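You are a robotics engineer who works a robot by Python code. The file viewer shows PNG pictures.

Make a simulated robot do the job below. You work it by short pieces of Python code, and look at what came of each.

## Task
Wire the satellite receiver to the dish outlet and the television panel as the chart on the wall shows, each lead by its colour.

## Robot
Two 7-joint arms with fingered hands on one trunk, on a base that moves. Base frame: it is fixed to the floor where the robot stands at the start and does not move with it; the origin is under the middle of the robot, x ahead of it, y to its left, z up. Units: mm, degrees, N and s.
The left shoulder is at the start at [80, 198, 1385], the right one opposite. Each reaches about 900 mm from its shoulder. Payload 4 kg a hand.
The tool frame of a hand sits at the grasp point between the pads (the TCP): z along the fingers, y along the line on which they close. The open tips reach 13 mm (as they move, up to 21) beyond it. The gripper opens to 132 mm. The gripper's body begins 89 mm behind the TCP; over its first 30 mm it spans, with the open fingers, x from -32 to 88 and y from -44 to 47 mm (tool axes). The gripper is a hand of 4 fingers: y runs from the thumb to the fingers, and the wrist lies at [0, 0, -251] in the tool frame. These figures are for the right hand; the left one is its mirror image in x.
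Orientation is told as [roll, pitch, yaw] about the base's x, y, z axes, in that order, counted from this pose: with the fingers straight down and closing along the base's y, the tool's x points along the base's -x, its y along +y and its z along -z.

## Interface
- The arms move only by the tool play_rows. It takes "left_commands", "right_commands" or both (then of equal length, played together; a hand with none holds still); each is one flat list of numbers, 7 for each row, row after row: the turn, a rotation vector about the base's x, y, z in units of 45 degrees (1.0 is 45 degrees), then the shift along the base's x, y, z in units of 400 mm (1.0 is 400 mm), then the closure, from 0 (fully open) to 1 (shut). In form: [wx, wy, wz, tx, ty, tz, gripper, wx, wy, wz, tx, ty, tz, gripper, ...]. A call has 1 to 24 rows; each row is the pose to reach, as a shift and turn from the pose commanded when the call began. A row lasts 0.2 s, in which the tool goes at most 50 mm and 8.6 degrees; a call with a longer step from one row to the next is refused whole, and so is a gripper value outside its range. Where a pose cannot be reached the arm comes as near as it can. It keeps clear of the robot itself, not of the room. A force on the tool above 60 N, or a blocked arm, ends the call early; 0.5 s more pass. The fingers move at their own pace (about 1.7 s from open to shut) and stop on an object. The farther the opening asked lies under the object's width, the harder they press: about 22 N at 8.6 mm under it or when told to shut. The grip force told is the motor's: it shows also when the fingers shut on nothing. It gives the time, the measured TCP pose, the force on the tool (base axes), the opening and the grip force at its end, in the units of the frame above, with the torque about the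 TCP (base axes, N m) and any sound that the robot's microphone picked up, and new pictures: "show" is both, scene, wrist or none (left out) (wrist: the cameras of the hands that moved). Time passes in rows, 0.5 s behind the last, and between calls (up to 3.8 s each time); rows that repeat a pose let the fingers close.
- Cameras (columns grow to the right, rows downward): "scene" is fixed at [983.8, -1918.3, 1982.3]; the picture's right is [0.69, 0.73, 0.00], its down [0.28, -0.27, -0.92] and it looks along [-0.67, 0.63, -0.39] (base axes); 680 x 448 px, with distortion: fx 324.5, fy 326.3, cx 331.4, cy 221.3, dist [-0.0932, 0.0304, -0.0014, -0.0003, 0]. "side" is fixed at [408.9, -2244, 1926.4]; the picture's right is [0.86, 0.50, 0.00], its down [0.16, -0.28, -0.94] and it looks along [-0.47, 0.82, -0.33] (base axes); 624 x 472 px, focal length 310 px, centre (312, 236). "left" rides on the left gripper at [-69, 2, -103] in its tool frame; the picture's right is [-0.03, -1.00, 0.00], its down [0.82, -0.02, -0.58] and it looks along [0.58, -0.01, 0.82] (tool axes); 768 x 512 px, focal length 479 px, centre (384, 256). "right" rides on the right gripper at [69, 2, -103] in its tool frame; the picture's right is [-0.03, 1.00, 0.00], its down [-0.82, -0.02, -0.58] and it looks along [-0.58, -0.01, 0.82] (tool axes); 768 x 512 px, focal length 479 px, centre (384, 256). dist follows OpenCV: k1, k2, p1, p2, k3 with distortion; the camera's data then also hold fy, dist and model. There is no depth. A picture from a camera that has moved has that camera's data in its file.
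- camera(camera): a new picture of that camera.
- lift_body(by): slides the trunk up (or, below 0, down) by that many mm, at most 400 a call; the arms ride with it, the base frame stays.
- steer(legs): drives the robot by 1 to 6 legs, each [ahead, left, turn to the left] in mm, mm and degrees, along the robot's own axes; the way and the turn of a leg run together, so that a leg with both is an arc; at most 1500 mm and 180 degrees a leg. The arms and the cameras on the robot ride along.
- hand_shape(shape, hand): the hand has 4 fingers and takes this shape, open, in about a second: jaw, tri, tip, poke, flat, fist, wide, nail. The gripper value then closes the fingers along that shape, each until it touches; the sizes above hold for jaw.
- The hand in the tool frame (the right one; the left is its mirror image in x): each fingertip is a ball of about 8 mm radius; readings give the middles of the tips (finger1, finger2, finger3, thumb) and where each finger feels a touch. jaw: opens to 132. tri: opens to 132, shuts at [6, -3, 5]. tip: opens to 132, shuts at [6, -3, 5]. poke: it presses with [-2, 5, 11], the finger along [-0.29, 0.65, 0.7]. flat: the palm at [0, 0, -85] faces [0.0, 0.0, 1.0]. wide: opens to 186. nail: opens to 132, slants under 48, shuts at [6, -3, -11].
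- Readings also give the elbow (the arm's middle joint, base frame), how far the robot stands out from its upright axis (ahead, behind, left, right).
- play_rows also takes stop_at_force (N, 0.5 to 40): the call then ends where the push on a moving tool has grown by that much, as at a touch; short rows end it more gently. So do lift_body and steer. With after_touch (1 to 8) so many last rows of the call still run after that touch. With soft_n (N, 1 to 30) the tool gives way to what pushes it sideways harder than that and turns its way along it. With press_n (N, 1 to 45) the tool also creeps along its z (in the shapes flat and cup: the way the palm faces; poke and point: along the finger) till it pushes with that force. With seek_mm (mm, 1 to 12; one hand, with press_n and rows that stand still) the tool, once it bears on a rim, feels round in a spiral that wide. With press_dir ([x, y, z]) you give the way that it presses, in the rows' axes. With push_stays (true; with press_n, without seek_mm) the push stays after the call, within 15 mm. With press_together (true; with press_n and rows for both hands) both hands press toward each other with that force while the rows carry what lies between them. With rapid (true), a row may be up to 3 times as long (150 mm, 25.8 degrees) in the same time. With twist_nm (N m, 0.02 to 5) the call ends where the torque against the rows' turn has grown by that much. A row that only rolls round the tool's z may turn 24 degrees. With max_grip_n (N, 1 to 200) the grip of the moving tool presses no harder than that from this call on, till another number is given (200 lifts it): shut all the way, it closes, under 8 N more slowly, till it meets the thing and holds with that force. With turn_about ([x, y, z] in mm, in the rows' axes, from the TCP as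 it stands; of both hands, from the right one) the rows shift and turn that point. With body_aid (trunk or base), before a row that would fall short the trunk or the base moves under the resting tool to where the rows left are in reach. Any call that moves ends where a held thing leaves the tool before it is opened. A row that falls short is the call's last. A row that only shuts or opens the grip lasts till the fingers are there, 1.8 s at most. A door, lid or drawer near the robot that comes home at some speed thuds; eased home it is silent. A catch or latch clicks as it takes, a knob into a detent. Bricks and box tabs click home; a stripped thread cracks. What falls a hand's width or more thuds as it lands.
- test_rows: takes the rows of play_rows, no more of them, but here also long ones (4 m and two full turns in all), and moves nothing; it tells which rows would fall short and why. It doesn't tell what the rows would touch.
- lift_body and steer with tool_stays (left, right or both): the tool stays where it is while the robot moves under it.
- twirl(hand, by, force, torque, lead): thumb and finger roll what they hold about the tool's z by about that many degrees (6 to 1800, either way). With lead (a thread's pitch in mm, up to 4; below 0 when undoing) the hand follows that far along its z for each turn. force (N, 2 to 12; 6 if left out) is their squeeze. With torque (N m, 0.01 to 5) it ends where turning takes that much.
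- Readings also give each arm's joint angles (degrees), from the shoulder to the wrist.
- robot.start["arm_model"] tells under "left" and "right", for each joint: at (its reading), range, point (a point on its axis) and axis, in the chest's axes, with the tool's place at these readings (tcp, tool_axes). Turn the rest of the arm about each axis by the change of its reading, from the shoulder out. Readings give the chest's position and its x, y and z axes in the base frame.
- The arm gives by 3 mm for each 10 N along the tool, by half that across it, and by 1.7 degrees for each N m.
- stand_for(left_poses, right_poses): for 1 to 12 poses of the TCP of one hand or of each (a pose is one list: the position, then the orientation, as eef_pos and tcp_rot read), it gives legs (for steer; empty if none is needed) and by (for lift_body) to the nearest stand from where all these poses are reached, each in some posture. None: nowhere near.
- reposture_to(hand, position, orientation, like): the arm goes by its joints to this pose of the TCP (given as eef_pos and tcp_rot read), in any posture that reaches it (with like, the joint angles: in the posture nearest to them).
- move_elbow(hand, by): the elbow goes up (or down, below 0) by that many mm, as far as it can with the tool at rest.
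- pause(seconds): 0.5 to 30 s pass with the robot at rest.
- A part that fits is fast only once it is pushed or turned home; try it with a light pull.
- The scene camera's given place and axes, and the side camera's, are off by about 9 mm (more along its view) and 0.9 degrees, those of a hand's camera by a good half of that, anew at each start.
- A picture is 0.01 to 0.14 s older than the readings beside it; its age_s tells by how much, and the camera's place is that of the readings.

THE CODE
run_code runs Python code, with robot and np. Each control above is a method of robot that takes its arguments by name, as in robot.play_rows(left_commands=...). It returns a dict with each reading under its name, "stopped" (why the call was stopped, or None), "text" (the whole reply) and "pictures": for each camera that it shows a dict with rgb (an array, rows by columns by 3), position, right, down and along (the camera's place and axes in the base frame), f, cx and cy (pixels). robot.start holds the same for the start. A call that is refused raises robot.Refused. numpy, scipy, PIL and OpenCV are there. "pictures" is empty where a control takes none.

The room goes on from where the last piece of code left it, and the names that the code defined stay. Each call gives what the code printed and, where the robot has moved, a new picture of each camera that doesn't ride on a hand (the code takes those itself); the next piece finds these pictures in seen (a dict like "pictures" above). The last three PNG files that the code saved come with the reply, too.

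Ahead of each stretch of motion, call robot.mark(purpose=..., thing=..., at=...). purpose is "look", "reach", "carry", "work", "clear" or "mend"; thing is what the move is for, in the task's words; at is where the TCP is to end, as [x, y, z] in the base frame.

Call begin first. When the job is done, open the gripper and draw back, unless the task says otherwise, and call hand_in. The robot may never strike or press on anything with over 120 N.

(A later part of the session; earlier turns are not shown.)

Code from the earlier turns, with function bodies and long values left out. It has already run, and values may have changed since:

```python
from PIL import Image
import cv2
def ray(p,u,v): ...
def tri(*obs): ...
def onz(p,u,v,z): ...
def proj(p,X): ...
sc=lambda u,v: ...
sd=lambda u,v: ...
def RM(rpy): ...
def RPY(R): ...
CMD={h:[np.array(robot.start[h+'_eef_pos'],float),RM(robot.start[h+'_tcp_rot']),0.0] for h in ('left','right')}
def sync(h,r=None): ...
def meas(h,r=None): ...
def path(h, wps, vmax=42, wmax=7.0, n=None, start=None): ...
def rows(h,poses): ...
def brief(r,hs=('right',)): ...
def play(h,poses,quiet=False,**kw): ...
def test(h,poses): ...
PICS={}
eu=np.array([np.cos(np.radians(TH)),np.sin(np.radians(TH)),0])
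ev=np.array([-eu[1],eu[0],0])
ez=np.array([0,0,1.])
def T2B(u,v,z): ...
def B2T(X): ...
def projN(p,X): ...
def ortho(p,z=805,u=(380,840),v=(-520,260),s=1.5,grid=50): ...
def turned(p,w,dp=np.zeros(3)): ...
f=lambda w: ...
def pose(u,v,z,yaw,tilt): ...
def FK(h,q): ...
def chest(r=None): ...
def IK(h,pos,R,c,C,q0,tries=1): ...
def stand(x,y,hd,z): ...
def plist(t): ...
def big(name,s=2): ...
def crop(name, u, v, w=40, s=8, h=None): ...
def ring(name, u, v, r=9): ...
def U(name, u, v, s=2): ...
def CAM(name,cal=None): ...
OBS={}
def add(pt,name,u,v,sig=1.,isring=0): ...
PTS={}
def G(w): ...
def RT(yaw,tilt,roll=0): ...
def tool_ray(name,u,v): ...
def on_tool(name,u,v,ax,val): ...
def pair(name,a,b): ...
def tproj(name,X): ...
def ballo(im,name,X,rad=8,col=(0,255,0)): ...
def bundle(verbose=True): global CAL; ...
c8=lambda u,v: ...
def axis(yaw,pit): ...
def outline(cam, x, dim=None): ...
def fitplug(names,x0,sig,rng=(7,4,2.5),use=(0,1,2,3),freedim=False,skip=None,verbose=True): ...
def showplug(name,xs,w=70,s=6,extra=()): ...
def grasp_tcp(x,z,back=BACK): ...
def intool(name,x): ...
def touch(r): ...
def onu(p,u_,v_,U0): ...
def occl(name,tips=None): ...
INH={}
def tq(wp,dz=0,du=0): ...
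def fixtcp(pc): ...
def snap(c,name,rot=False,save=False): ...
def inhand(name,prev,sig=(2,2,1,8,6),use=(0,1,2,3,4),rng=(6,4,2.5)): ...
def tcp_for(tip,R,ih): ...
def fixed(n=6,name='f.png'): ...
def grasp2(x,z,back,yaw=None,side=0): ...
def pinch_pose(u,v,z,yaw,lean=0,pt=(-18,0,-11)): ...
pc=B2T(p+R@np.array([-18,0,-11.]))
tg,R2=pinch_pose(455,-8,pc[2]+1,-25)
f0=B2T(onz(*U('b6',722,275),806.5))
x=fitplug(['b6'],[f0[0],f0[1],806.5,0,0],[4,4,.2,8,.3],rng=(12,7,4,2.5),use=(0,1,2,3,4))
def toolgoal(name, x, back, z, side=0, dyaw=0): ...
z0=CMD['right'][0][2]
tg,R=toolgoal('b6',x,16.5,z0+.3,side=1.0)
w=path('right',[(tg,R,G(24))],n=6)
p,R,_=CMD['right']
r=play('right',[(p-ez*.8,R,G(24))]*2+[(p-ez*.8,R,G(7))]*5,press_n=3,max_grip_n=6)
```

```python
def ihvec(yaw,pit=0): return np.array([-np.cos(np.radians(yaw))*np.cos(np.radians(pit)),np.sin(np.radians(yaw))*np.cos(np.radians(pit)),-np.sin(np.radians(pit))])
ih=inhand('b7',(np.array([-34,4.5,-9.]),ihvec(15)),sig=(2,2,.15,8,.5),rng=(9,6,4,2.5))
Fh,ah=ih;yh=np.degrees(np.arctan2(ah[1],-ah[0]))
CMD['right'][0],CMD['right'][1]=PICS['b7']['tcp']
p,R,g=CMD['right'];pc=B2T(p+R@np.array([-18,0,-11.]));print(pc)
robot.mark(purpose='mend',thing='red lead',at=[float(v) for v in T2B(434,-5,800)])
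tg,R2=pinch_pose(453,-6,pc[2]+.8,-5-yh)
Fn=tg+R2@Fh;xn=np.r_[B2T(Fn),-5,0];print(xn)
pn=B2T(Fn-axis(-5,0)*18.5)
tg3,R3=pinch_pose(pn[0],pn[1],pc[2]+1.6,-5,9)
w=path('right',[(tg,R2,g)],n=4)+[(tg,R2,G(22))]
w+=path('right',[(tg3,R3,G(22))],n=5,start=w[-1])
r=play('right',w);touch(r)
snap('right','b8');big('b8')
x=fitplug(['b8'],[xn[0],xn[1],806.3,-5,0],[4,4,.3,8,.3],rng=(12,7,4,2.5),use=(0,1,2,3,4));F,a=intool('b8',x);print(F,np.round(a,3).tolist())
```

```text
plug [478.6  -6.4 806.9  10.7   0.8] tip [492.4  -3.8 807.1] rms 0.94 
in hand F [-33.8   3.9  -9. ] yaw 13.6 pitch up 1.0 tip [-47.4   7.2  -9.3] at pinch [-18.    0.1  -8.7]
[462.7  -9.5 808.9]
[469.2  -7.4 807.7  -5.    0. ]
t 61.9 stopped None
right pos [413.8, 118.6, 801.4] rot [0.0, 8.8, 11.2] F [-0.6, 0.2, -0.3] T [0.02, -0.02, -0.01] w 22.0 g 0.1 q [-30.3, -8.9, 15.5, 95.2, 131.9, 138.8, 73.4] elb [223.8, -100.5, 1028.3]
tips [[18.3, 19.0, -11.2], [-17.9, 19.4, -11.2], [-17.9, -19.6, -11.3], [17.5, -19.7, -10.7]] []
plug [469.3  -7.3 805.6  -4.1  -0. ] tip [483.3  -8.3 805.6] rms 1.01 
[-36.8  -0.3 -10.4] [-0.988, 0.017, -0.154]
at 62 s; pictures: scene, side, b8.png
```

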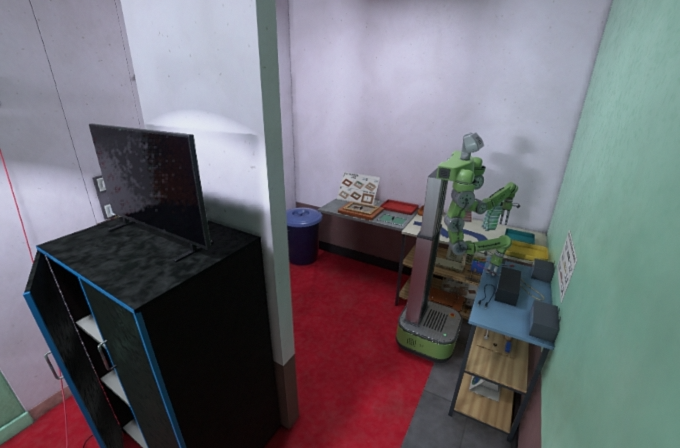

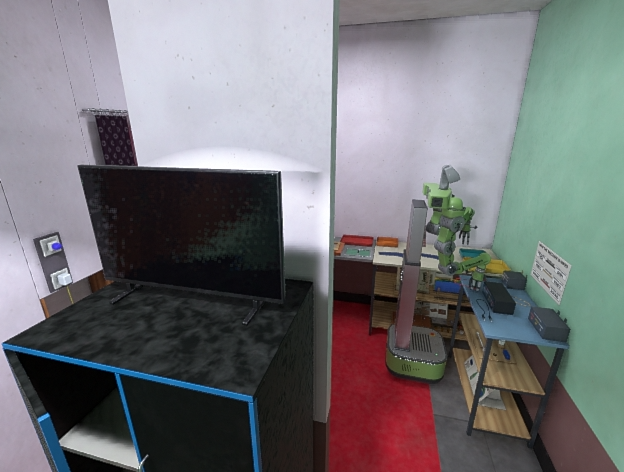

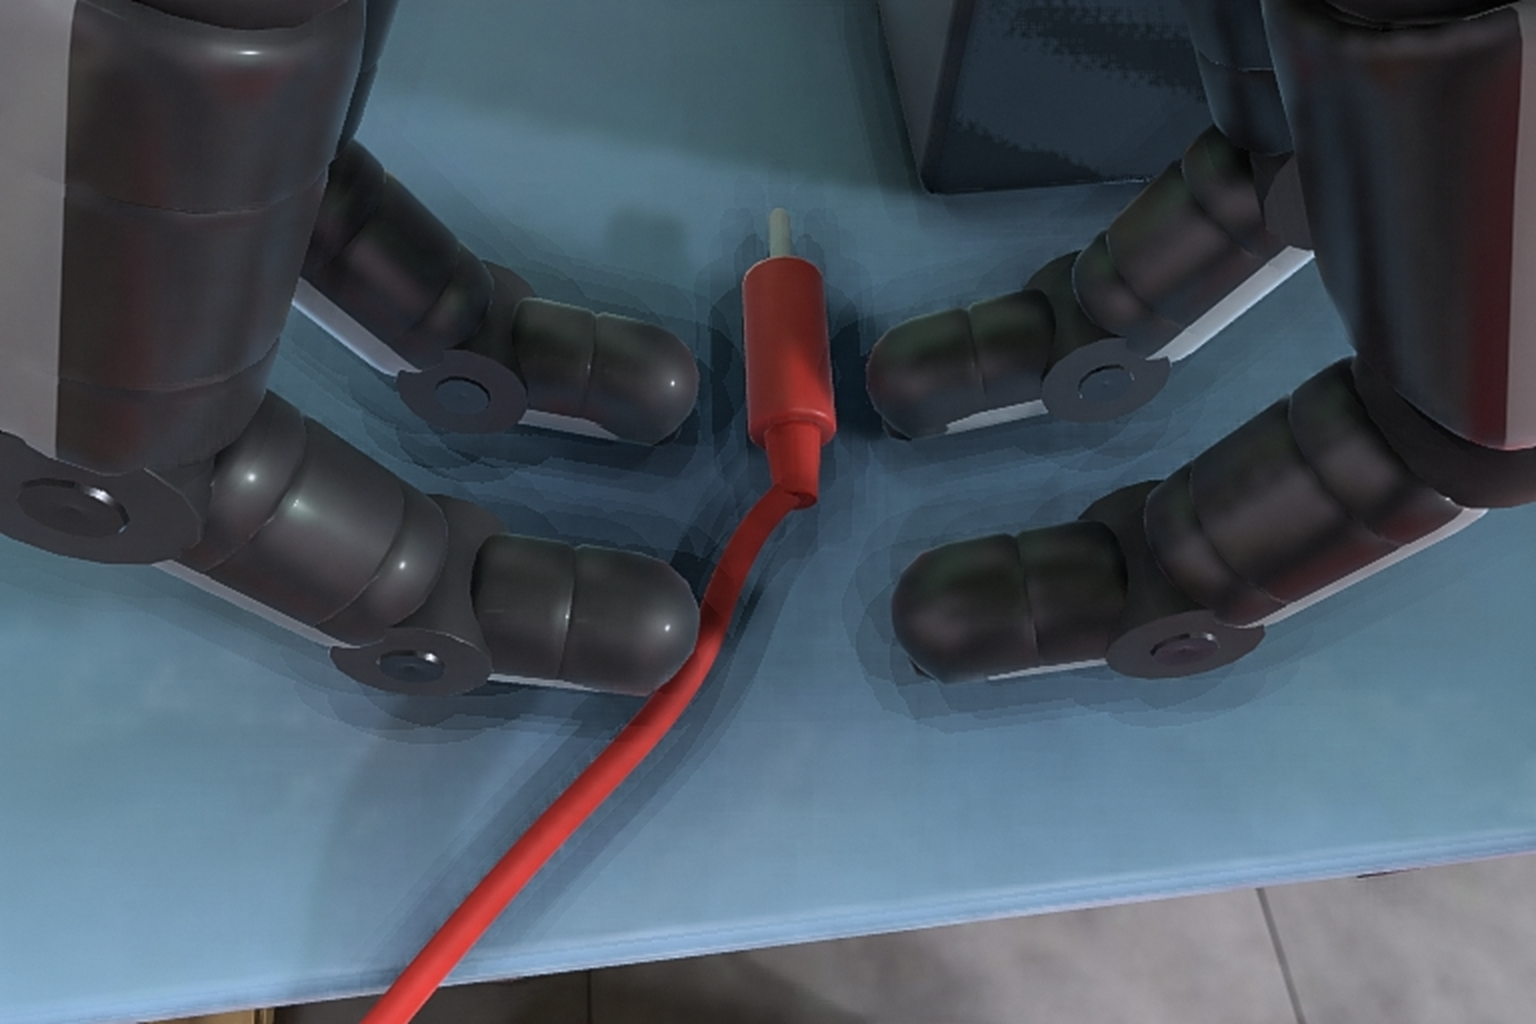

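```python
sync('right');p,R,_=CMD['right']
robot.mark(purpose='reach',thing='red lead',at=[float(v) for v in p-ez])
r=play('right',[(p-ez*1,R,G(22))]*3+[(p-ez*1,R,1.)]*7,press_n=3,press_dir=[0,0,-1],max_grip_n=8);touch(r);sync('right')
snap('right','b9');big('b9')
ih=inhand('b9',(F,a),sig=(2,2,.5,8,4),rng=(9,6,4,2.5))
```

```text
t 65.1 stopped None
right pos [413.9, 118.2, 797.9] rot [-0.1, 8.7, 11.1] F [0.0, 0.2, 2.9] T [0.02, -0.04, 0.01] w 0.0 g 7.5 q [-30.3, -8.7, 15.1, 95.0, 132.4, 137.9, 74.0] elb [225.8, -100.6, 1026.3]
tips [[17.9, 6.3, -9.2], [-17.1, 11.5, -12.1], [-17.9, -12.6, -12.4], [17.8, -7.1, -9.4]] ['left_mean force: [-0.12, -0.1, -0.04]', 'right_mean force: [-0.24, -0.16, 2.59]', 'right_touch: [-, [-19.6, 8.0, -10.7], [-18.6, -7.0, -10.0], -]']
plug [468.1  -4.  807.3  -4.6   1.2] tip [482.1  -5.2 807.6] rms 2.55 
in hand F [-35.6   2.7 -13.3] yaw 0.6 pitch up 10.0 tip [-49.3   2.8 -15.7] at pinch [-18.    2.5 -10.2]
at 65 s; pictures: scene, side, b9.png
```

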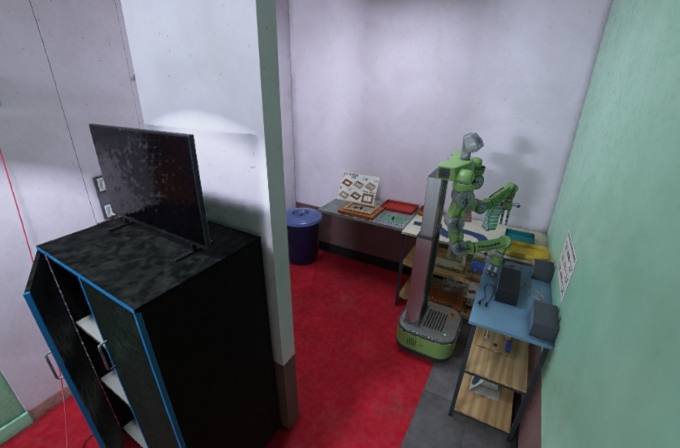

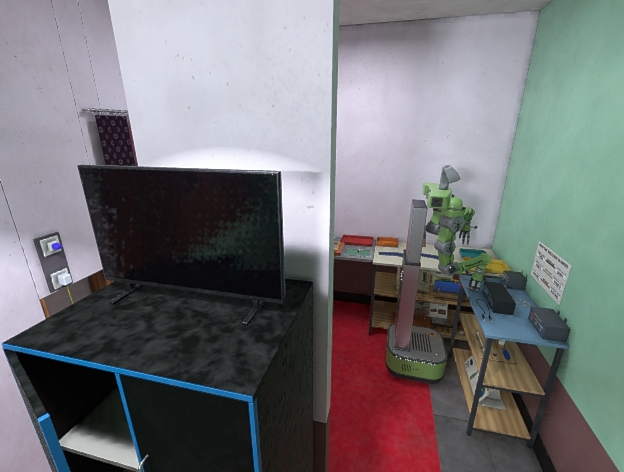

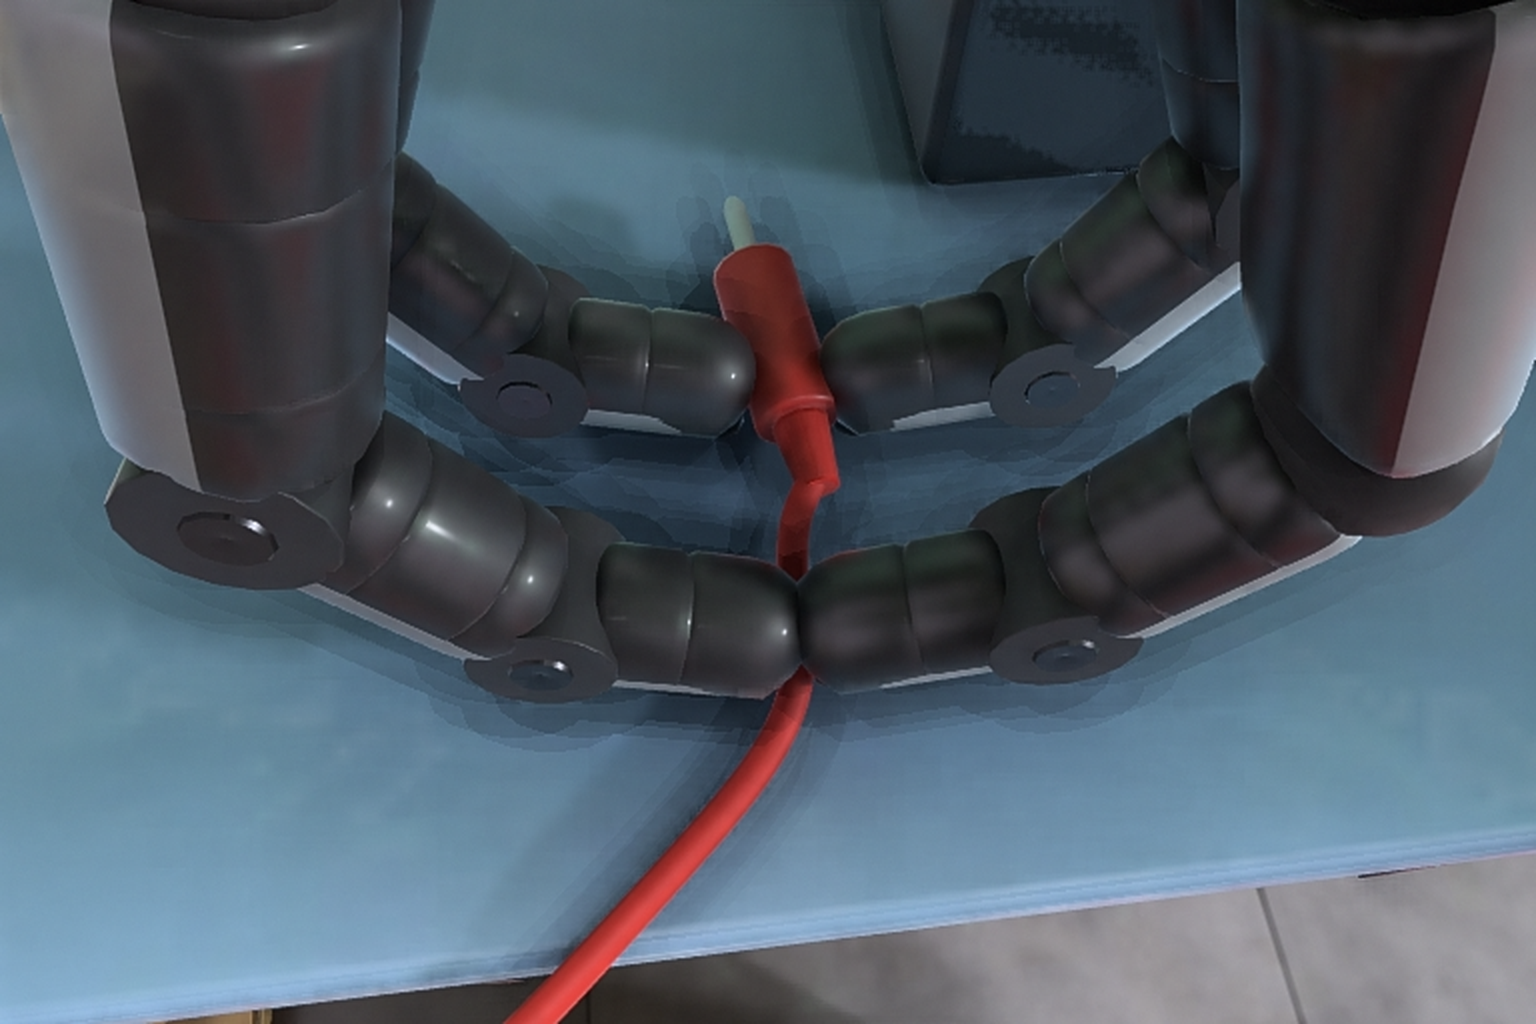

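```python
ih=inhand('b9',(np.array([-35.7,3.5,-12.8]),ihvec(12,9)),sig=(2,2,.2,8,1),rng=(6,4,2.5))
p,R,_=CMD['right']
robot.mark(purpose='carry',thing='red lead',at=[float(v) for v in T2B(430,-262,826)])
tg,R2=pinch_pose(446,-25,836,-6,7)
w=[(p+ez*3,R,1.),(p+ez*10,R,1.)];w+=path('right',[(tg,R2,1.)],n=3,start=w[-1])
r=play('right',w);touch(r)
snap('right','b10');big('b10')
ih2=inhand('b10',ih,sig=(2,2,.2,8,5),rng=(6,4,2.5))
Image.fromarray(np.hstack([np.array(crop('b9',387,180,90,5)),np.array(crop('b10',387,180,90,5))])).save('z.png')
```

```text
plug [468.7  -2.8 806.9   8.    3.6] tip [482.5  -0.9 807.8] rms 1.03 
in hand F [-36.1   3.9 -12.9] yaw 13.5 pitch up 12.2 tip [-49.4   7.1 -15.9] at pinch [-18.   -0.4  -8.9]
t 66.5 stopped None
right pos [416.6, 98.1, 827.3] rot [0.2, 7.4, 10.6] F [-0.4, 1.2, -0.7] T [0.0, -0.02, -0.01] w 0.0 g 8.0 q [-28.1, -14.0, 20.4, 100.0, 125.9, 145.5, 66.7] elb [217.9, -113.9, 1026.1]
tips [[17.9, 6.3, -9.2], [-17.1, 11.5, -12.1], [-17.9, -12.6, -12.4], [17.8, -7.1, -9.4]] ['right_touch: [-, [-19.0, 5.6, -10.6], [-18.1, -6.5, -10.1], -]']
plug [466.9 -23.2 836.2   6.4   3.4] tip [480.8 -21.7 837. ] rms 1.03 
in hand F [-36.5   3.8 -12.9] yaw 12.2 pitch up 10.4 tip [-50.    6.8 -15.4] at pinch [-18.   -0.2  -9.4]
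at 67 s; pictures: scene, side, b10.png, z.png
```

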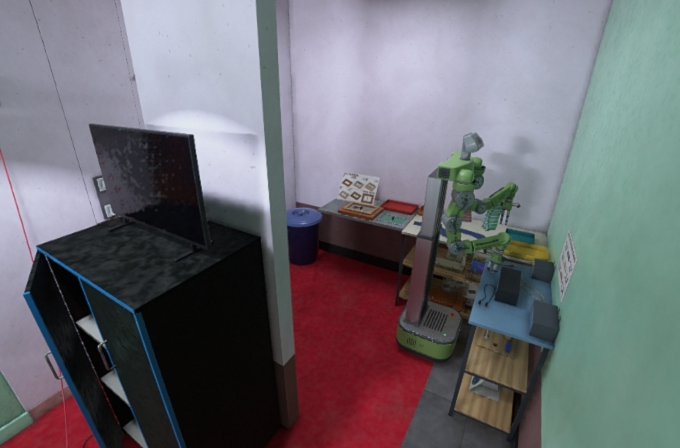

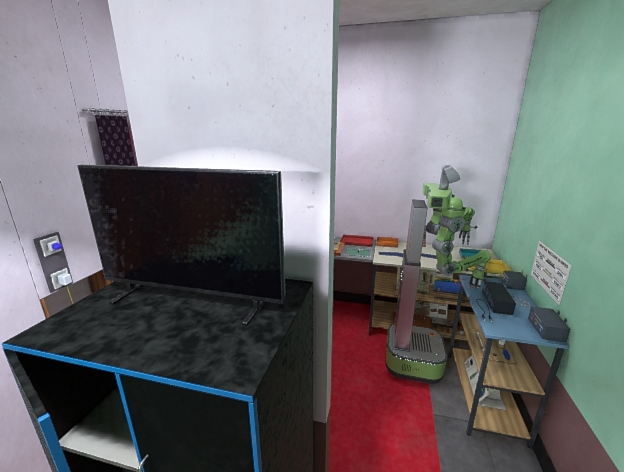

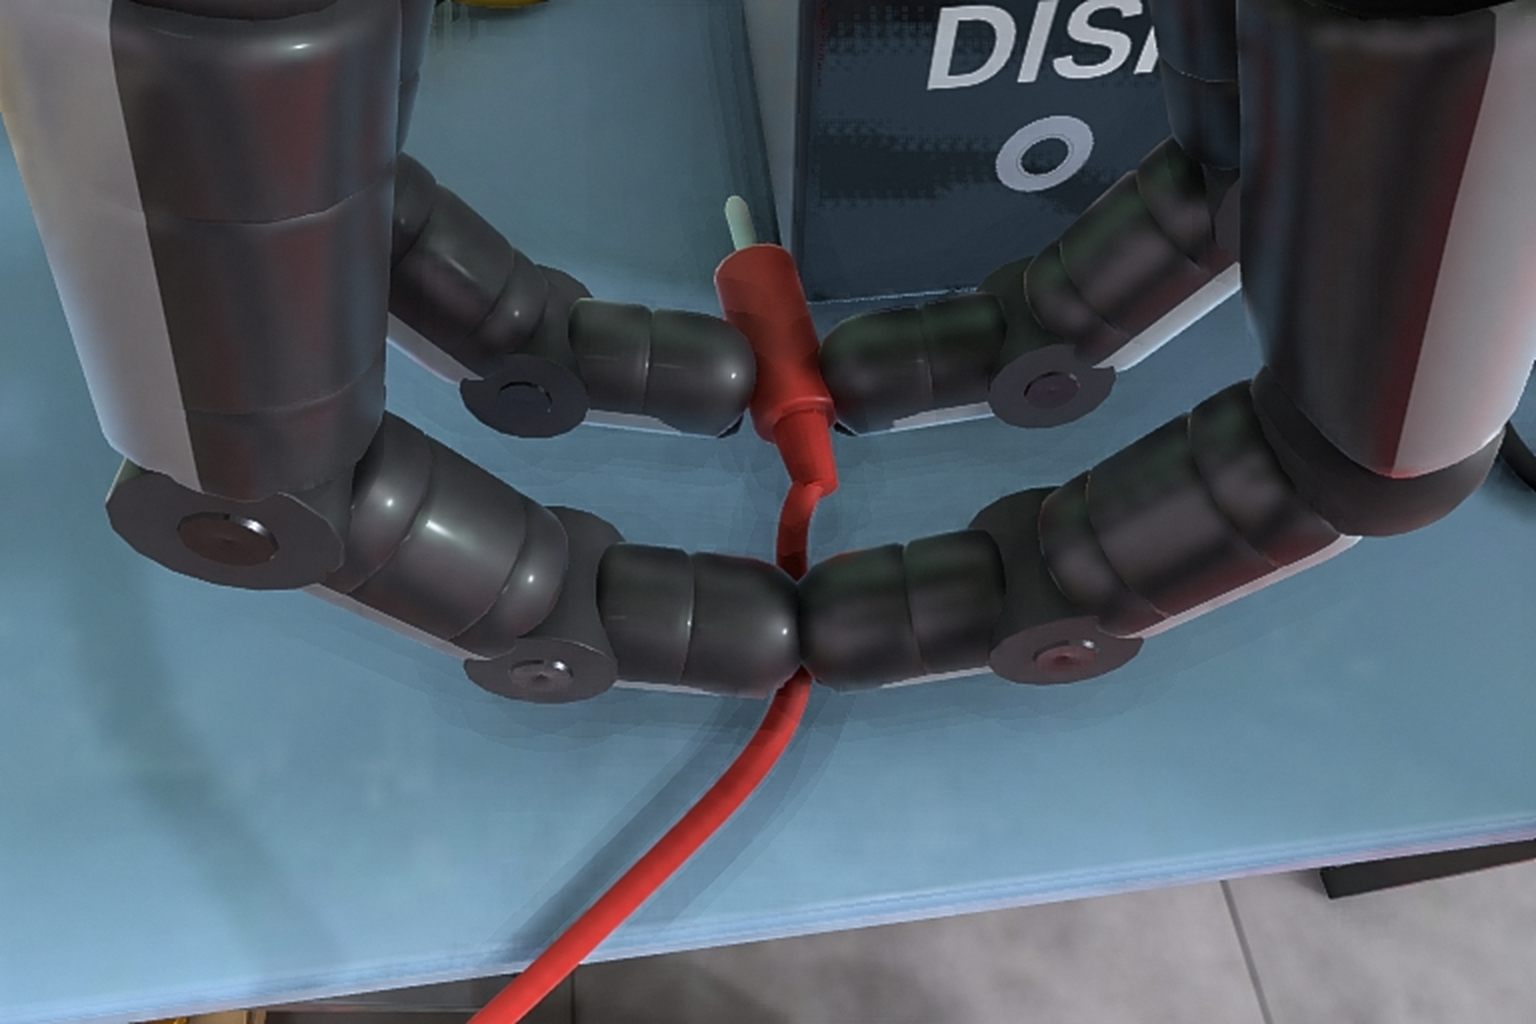

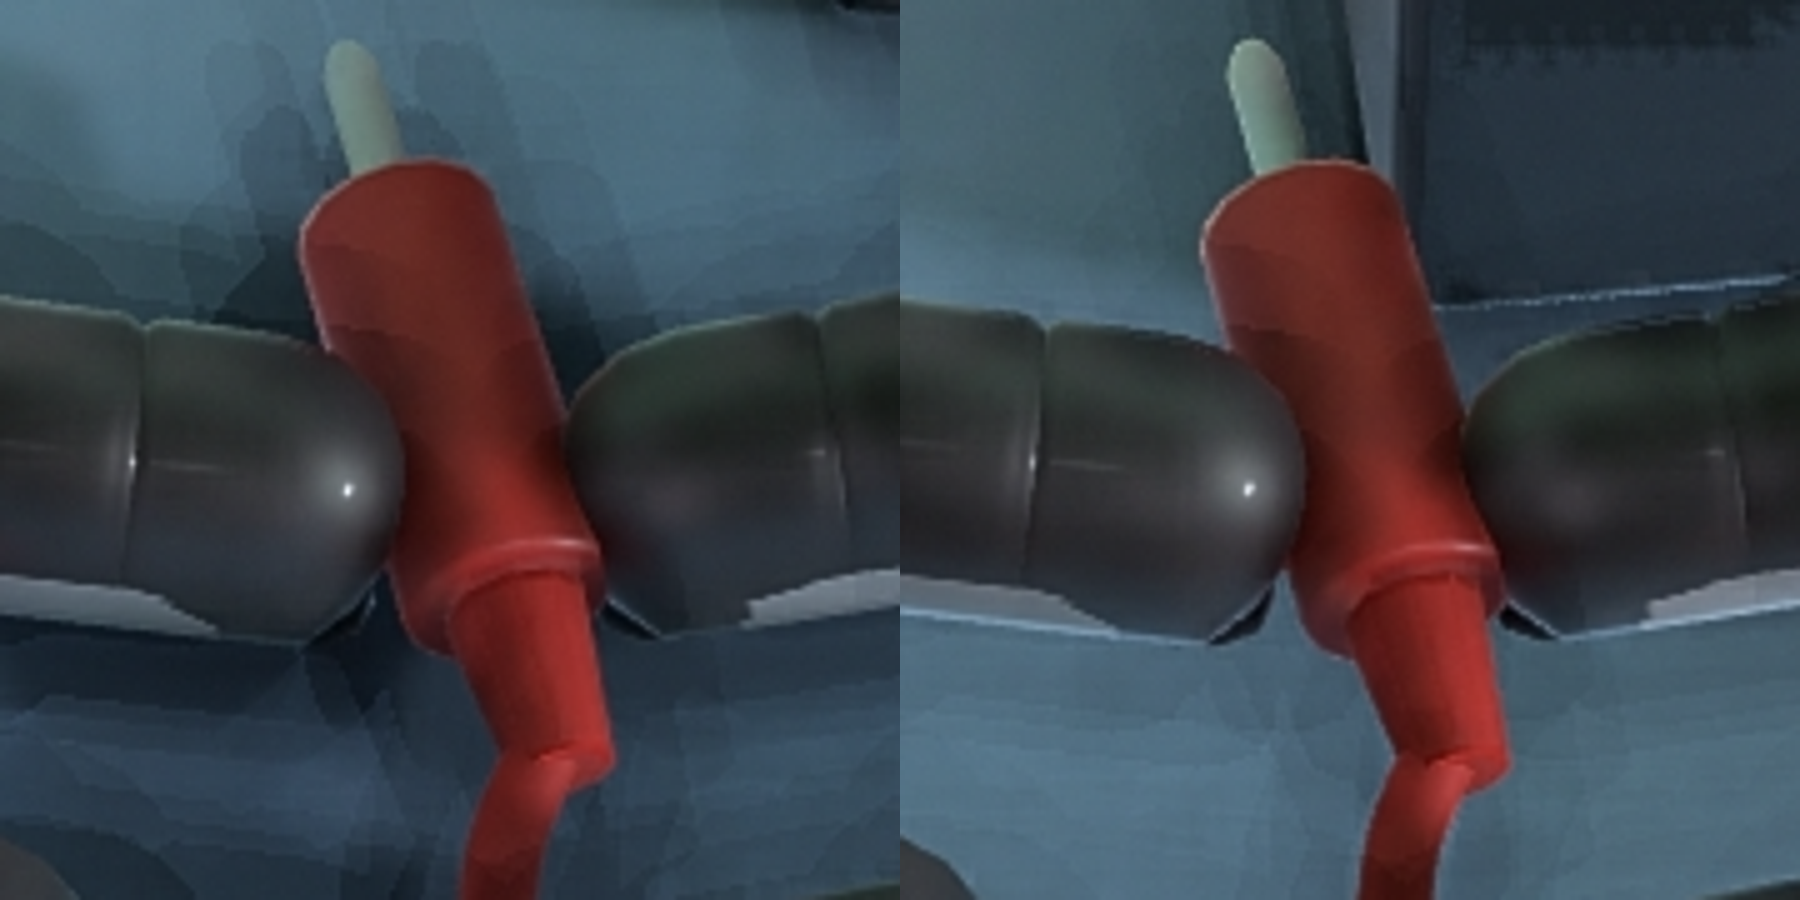

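```python
ih=(np.array([-36.3,3.8,-12.6]),ihvec(12.5,9.5))
R=RT(-8,-6);tg=tcp_for(T2B(487.8-9,-262.4,830.5),R,ih);print(B2T(tg))
wp=[(tg+ev*170-eu*8+ez*8,R,1),(tg+ev*30-eu*8+ez*6,R,1),(tg,R,1)]
w=path('right',wp,vmax=28);print(len(w));t=test('right',w)
if 'every row' in t['text']:
    r=play('right',w);touch(r)
    snap('right','b11');big('b11')
    crop('b11',375,110,60,7).save('z.png')
```

```text
[ 427.3 -262.   820.9]
11
every row is in reach
right fingertips at the last pose, as now bent (base frame): [[466.0, -128.0, 833.0], [501.0, -118.0, 832.0], [505.0, -140.0, 832.0], [468.0, -141.0, 833.0]]
t 69.2 stopped None
right pos [484.9, -130.0, 822.2] rot [0.1, 6.3, 8.8] F [0.3, 0.2, -0.2] T [0.01, -0.01, -0.02] w 0.0 g 8.0 q [18.1, -22.3, 26.9, 99.7, 124.1, 141.5, 23.9] elb [192.3, -123.3, 1035.6]
tips [[17.9, 6.3, -9.2], [-17.1, 11.5, -12.1], [-17.9, -12.6, -12.4], [17.8, -7.1, -9.4]] ['right_touch: [-, [-20.0, 6.1, -10.6], [-17.7, -7.3, -10.1], -]']
at 69 s; pictures: scene, side, b11.png, z.png
```

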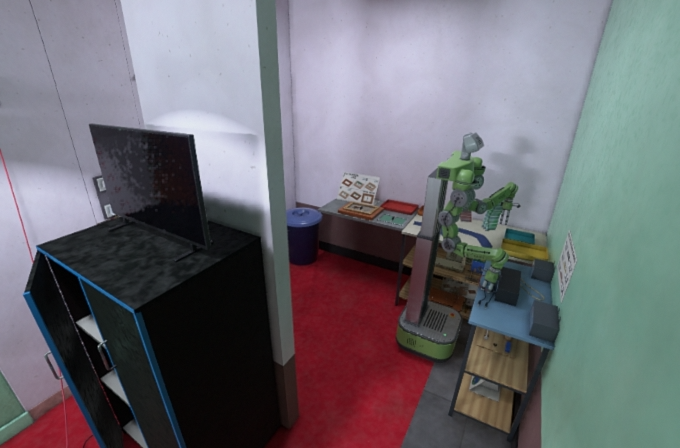

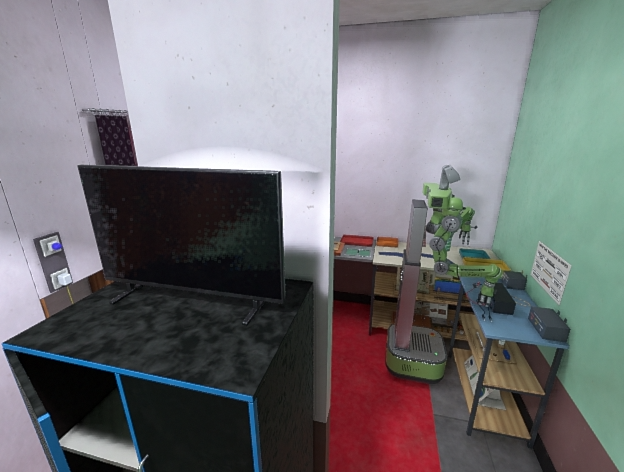

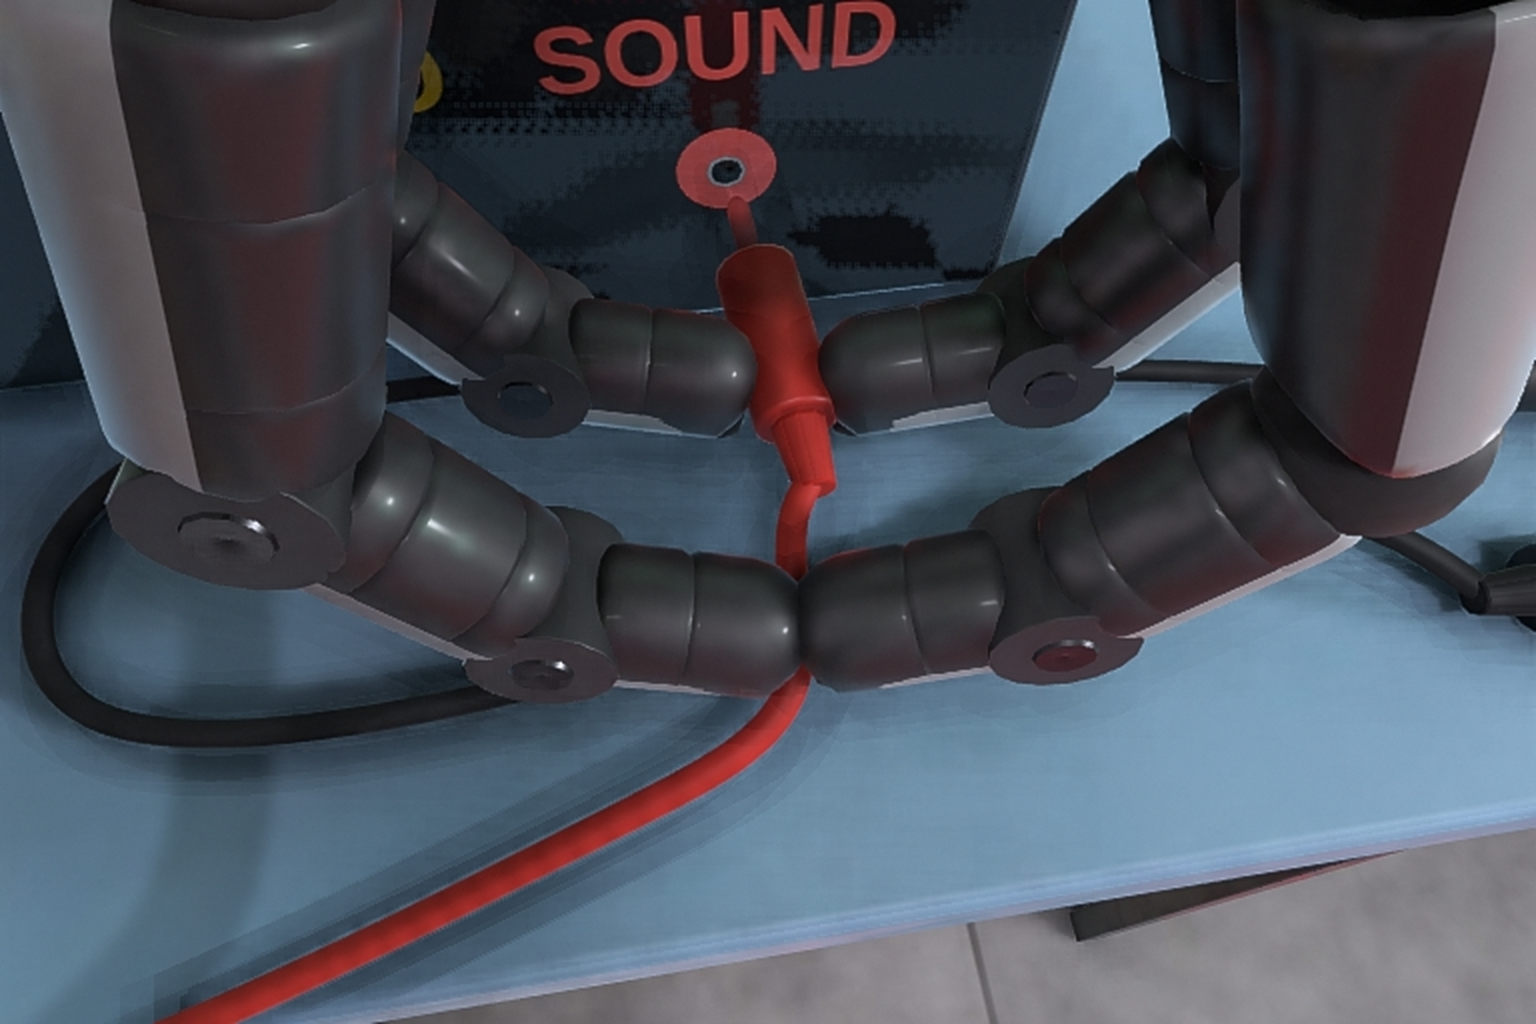

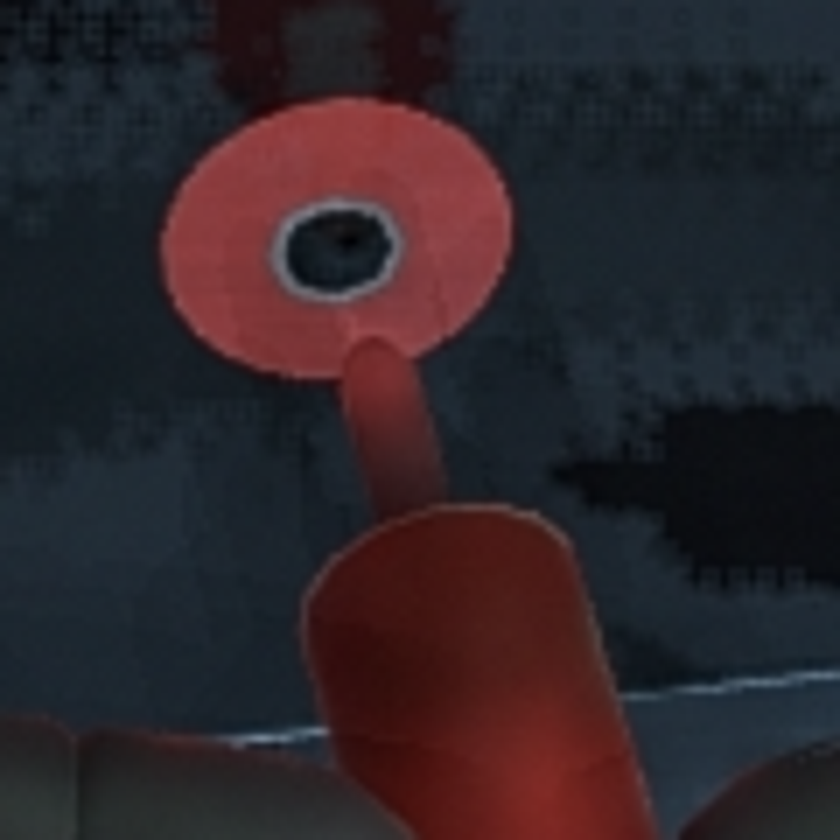

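```python
add('rS','b11',727,168,isring=28)
add('rD','b10',1045,153,isring=27);add('rD','b2',1094,465,1.5)
bundle(['rS','rD','recFR','recFL','tvS'])
def hole(name,u,v,r=12):
    # centre of the dark hole (2x upright coords)
    g=PICS[name]['rgb'][::-1,::-1].astype(np.float32).max(2);S_=8;x0=int(round(u/2))-r;y0=int(round(v/2))-r;n=2*r+1
    a=cv2.resize(g[y0:y0+n,x0:x0+n],None,fx=S_,fy=S_,interpolation=cv2.INTER_CUBIC)
    c0=np.array([(u/2-x0)*S_,(v/2-y0)*S_]);th=(a[int(c0[1]),int(c0[0])]+np.percentile(a,80))/2
    cs,_=cv2.findContours((a<th).astype(np.uint8),cv2.RETR_LIST,cv2.CHAIN_APPROX_NONE);cs=[c for c in cs if len(c)>30]
    c=min(cs,key=lambda c:np.linalg.norm(c[:,0].mean(0)-c0));(cx,cy),ax,an=cv2.fitEllipse(c)
    return ((cx+.5)/S_+x0)*2,((cy+.5)/S_+y0)*2,np.array(ax)/S_
h=hole('b11',726.6,171.4);print(h)
ih3=inhand('b11',ih,sig=(2,2,.1,8,.5),rng=(5,3,2.5))
p,Rt=PICS['b11']['tcp'];tip=p+Rt@(ih3[0]+ih3[1]*14)
for U0 in (486.5,487.8,489): print(U0,'hole',B2T(onu(*U('b11',*h[:2]),U0)),'tip',B2T(tip))
for n in('b1','b11'):
    print(n,'ring dia',ring(n,*OBS['rS'][n][:2],28)[2][1]*np.linalg.norm((PTS['rS']-CAM(n)['position']))/478.8,(PTS['rS']-CAM(n)['position'])@CAM(n)['along'])
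print('face bottom',[B2T(onz(*U('b11',*q),801)) for q in [(5,390),(810,298),(960,281)]])
```

```text
rS b11 727.0 170.3 [42.8 48.8]
rD b10 1044.6 153.4 [33.  51.6]
CAL [1.41, 2.96, -2.5, 0.0, 0.13, -0.06] sd [0.44, 0.35, 0.42, 0.1, 0.14, 0.12] rms 0.43
tvS [ 684.2 -374.   830.2]
recFL [488.7 -33.3 888. ]
recFR [ 490.  -311.7  883.8]
rD [486.3 -71.8 835.1]
rS [ 487.9 -262.5  829.6]
(726.4420051574707, 171.704496383667, array([11.7, 15.4]))
plug [ 465.5 -263.7  830.2    4.2    3.5] tip [ 479.4 -262.7  831.1] rms 0.67 
in hand F [-36.9   3.6 -12.7] yaw 11.8 pitch up 9.6 tip [-50.4   6.5 -15. ] at pinch [-18.   -0.3  -9.4]
486.5 hole [ 486.5 -262.3  830.3] tip [ 479.4 -262.7  831.1]
487.8 hole [ 487.8 -262.4  829.2] tip [ 479.4 -262.7  831.1]
489 hole [ 489.  -262.6  828.1] tip [ 479.4 -262.7  831.1]
b1 ring dia 15.70362276537267 183.78427000273967
b11 ring dia 16.237612898282375 149.77995228329624
face bottom [array([ 485.8, -136.2,  801. ]), array([ 484.7, -276.3,  801. ]), array([ 484.5, -304.3,  801. ])]
at 69 s; pictures: none, as the robot has not moved
```

```python
CMD['right'][0],CMD['right'][1]=PICS['b11']['tcp']
p,R,_=CMD['right']
robot.mark(purpose='work',thing='red lead into the receiver SOUND socket',at=[float(v) for v in p+eu*23])
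d0=ev*0.2-ez*1.2
w=[(p+d0+eu*s,R,1.) for s in (2,4.5,6.5,8,9.3,10.6,11.8,13)]
r=play('right',w,stop_at_force=4);touch(r)
snap('right','b12');big('b12')
crop('b12',375,130,60,7).save('z.png')
print(B2T(PICS['b12']['tcp'][0]-PICS['b11']['tcp'][0]),B2T(np.array(r['right_ft_force'])))
```

```text
t 70.7 stopped stopped in row 5 (right hand): the force on the tool changed by as much as was asked; the commanded pose now lies on the row's line, as far along as the tool got
right pos [488.7, -129.4, 819.1] rot [0.0, 6.3, 8.8] F [-2.1, 0.0, -0.4] T [-0.03, 0.01, 0.0] w 0.0 g 7.7 q [17.6, -21.3, 26.3, 99.0, 124.4, 141.0, 24.8] elb [196.0, -121.2, 1033.7]
tips [[17.9, 6.3, -9.2], [-17.1, 11.5, -12.1], [-17.8, -12.2, -12.1], [17.8, -7.1, -9.4]] ['right_touch: [-, [-19.6, 5.9, -10.9], [-18.7, -6.6, -9.7], -]']
[ 5.4  0.  -2.5] [-2.   0.6 -0.4]
at 71 s; pictures: scene, side, b12.png, z.png
```

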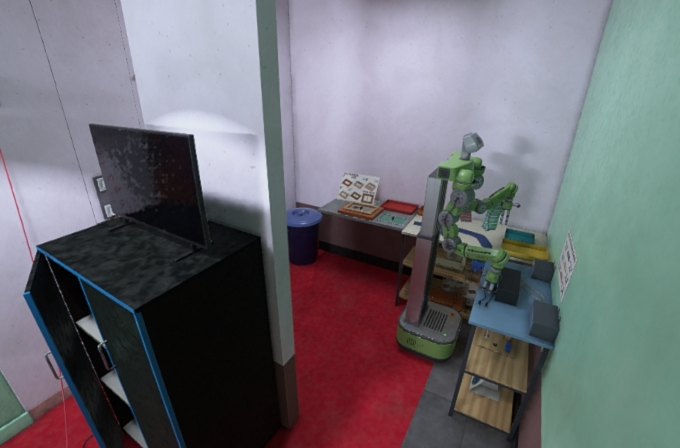

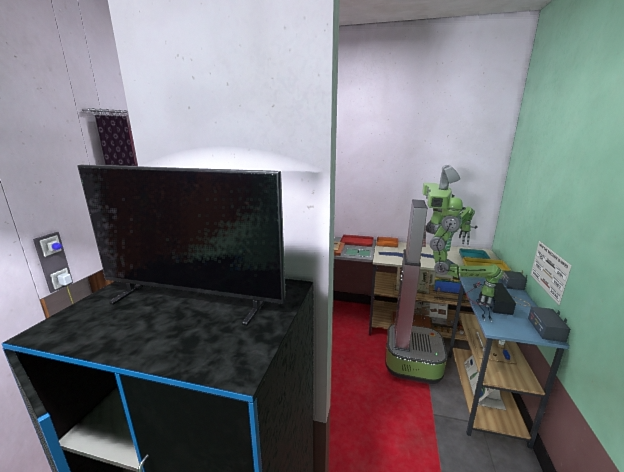

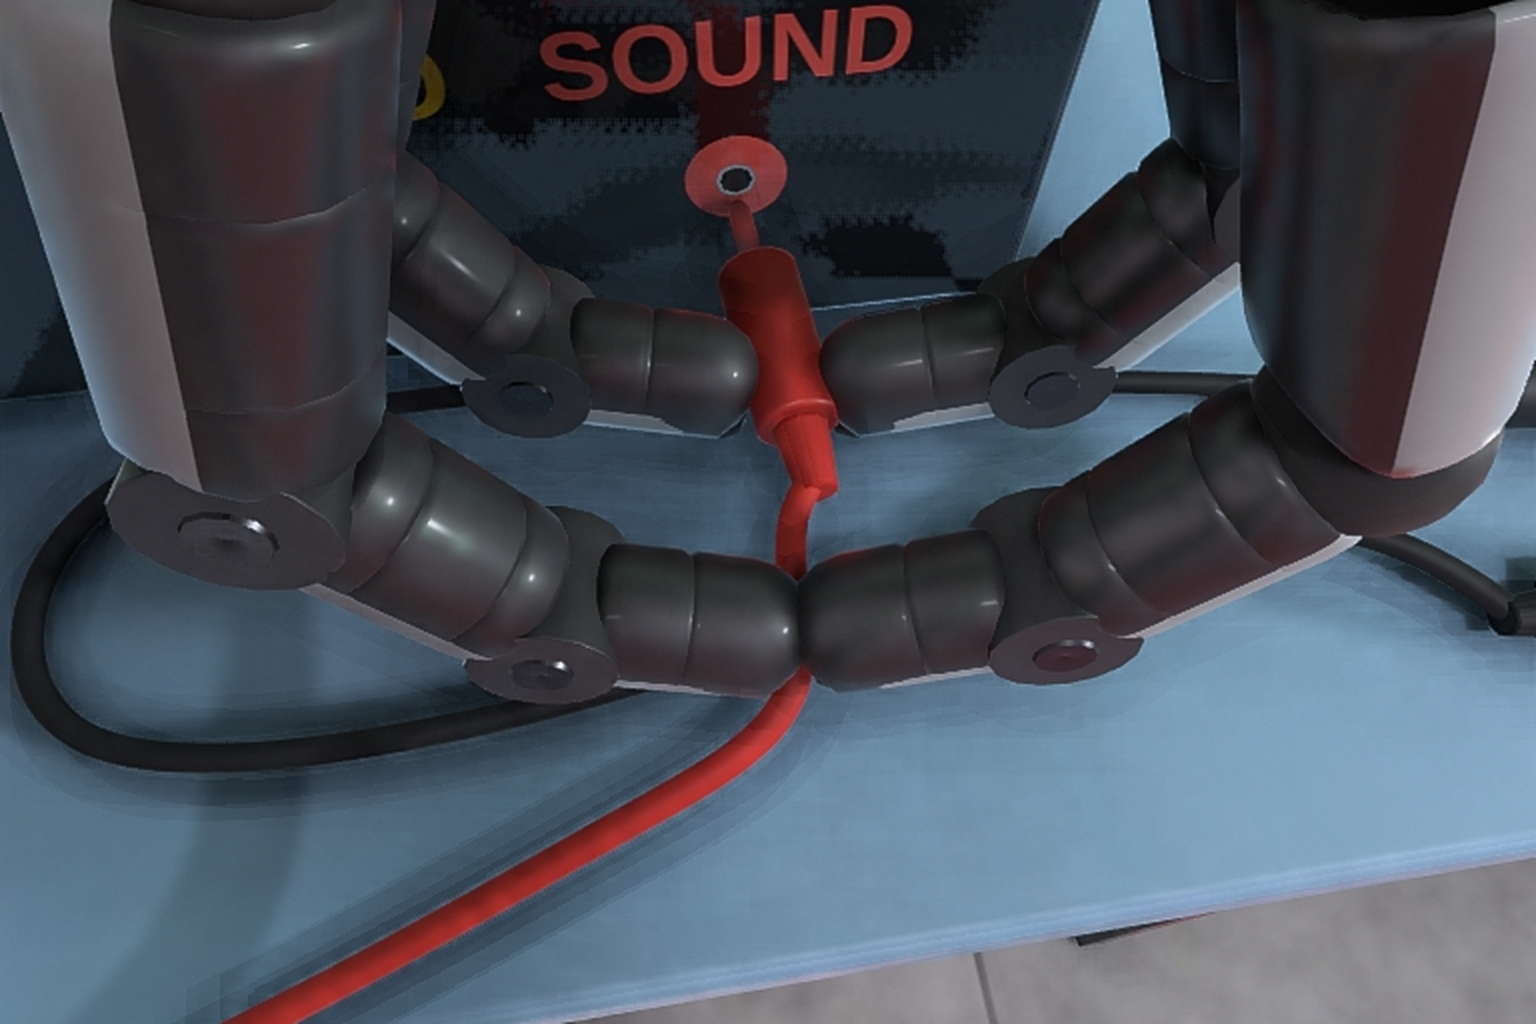

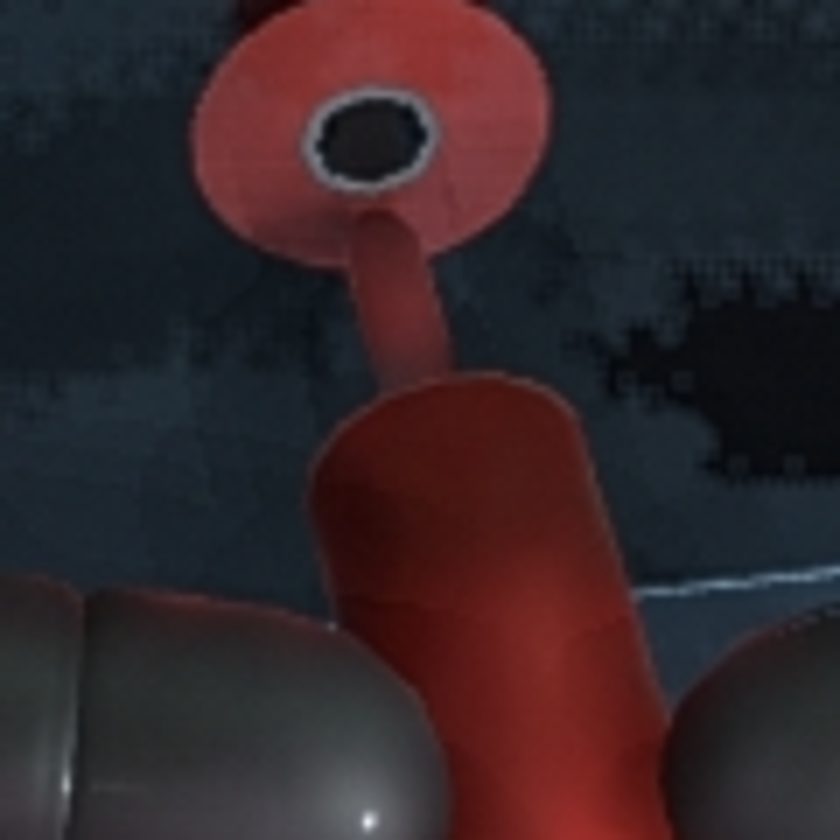

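```python
h=hole('b12',(315+371/7)*2,(70+139/7)*2);print(h)
ih4=inhand('b12',ih3,sig=(2,2,.1,8,.5),rng=(5,3,2.5))
p,Rt=PICS['b12']['tcp'];tip=p+Rt@(ih4[0]+ih4[1]*14);print(B2T(tip))
U0=B2T(tip)[0]
print('hole',B2T(onu(*U('b12',*h[:2]),U0)),'tip px',B2T(onu(*U('b12',(315+378/7)*2,(70+226/7)*2),U0)))
add('rS','b12',736,178,isring=29);bundle(['rS','rD'])
print(B2T(p),B2T(PICS['b11']['tcp'][0]))
Image.fromarray(showplug('b12',[INH['b12'][2]],w=60,s=7,extra=[tip])).save('z.png')
```

```text
(736.1159362792969, 180.0198154449463, array([11.7, 15.6]))
plug [ 470.8 -263.8  827.6    4.7    4.9] tip [ 484.7 -262.6  828.8] rms 1.61 
in hand F [-36.8   3.5 -12.6] yaw 12.3 pitch up 11.0 tip [-50.2   6.5 -15.3] at pinch [-18.   -0.6  -8.9]
[ 484.7 -262.6  828.8]
hole [ 484.7 -262.8  832.5] tip px [ 484.7 -263.   827.8]
rS b12 737.6 178.8 [46.5 48.3]
CAL [1.46, 3.0, -2.48, 0.03, 0.11, -0.08] sd [0.44, 0.35, 0.42, 0.1, 0.14, 0.11] rms 0.44
rD [486.5 -71.9 835. ]
rS [ 488.4 -262.8  829.2]
[ 432.7 -262.3  819.1] [ 427.2 -262.3  821.7]
at 71 s; pictures: z.png
```

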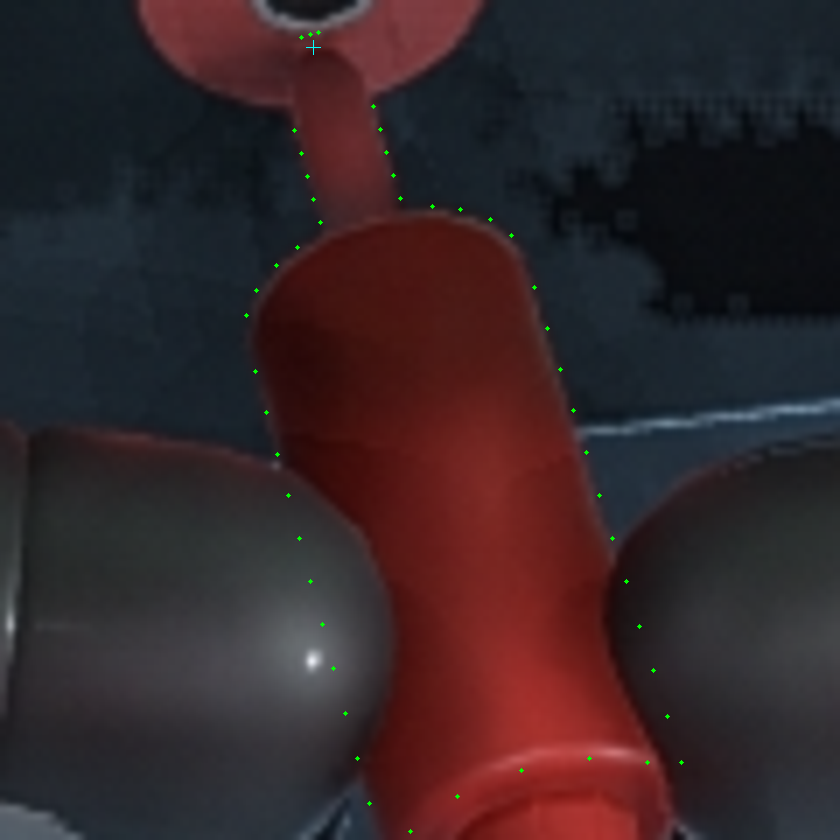

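```python
sync('right');p,R,_=CMD['right']
d0=ez*4.4+ev*.2
w=[(p-eu*1.5+d0*.3,R,1.),(p-eu*1.5+d0,R,1.)]+[(p+d0+eu*s,R,1.) for s in (-.5,.6,1.7,2.8,3.9,5)]
r=play('right',w,stop_at_force=4);touch(r)
snap('right','b13');big('b13')
crop('b13',375,130,60,7).save('z.png')
print(B2T(PICS['b13']['tcp'][0]-PICS['b12']['tcp'][0]),B2T(np.array(r['right_ft_force'])))
```

```text
t 72.6 stopped None
right pos [491.1, -128.5, 825.1] rot [0.0, 6.4, 8.9] F [-3.7, -0.3, 0.3] T [0.01, 0.0, 0.02] w 0.0 g 7.8 q [17.4, -21.0, 27.3, 98.4, 123.3, 142.5, 23.9] elb [198.9, -122.5, 1034.8]
tips [[17.9, 6.3, -9.2], [-17.1, 11.5, -12.1], [-18.2, -11.9, -11.8], [17.8, -7.1, -9.4]] ['right_touch: [-, [-20.1, 6.6, -11.4], [-18.1, -6.6, -9.7], -]']
[3.3 0.  4.1] [-3.6  0.8  0.3]
at 73 s; pictures: scene, side, b13.png, z.png
```

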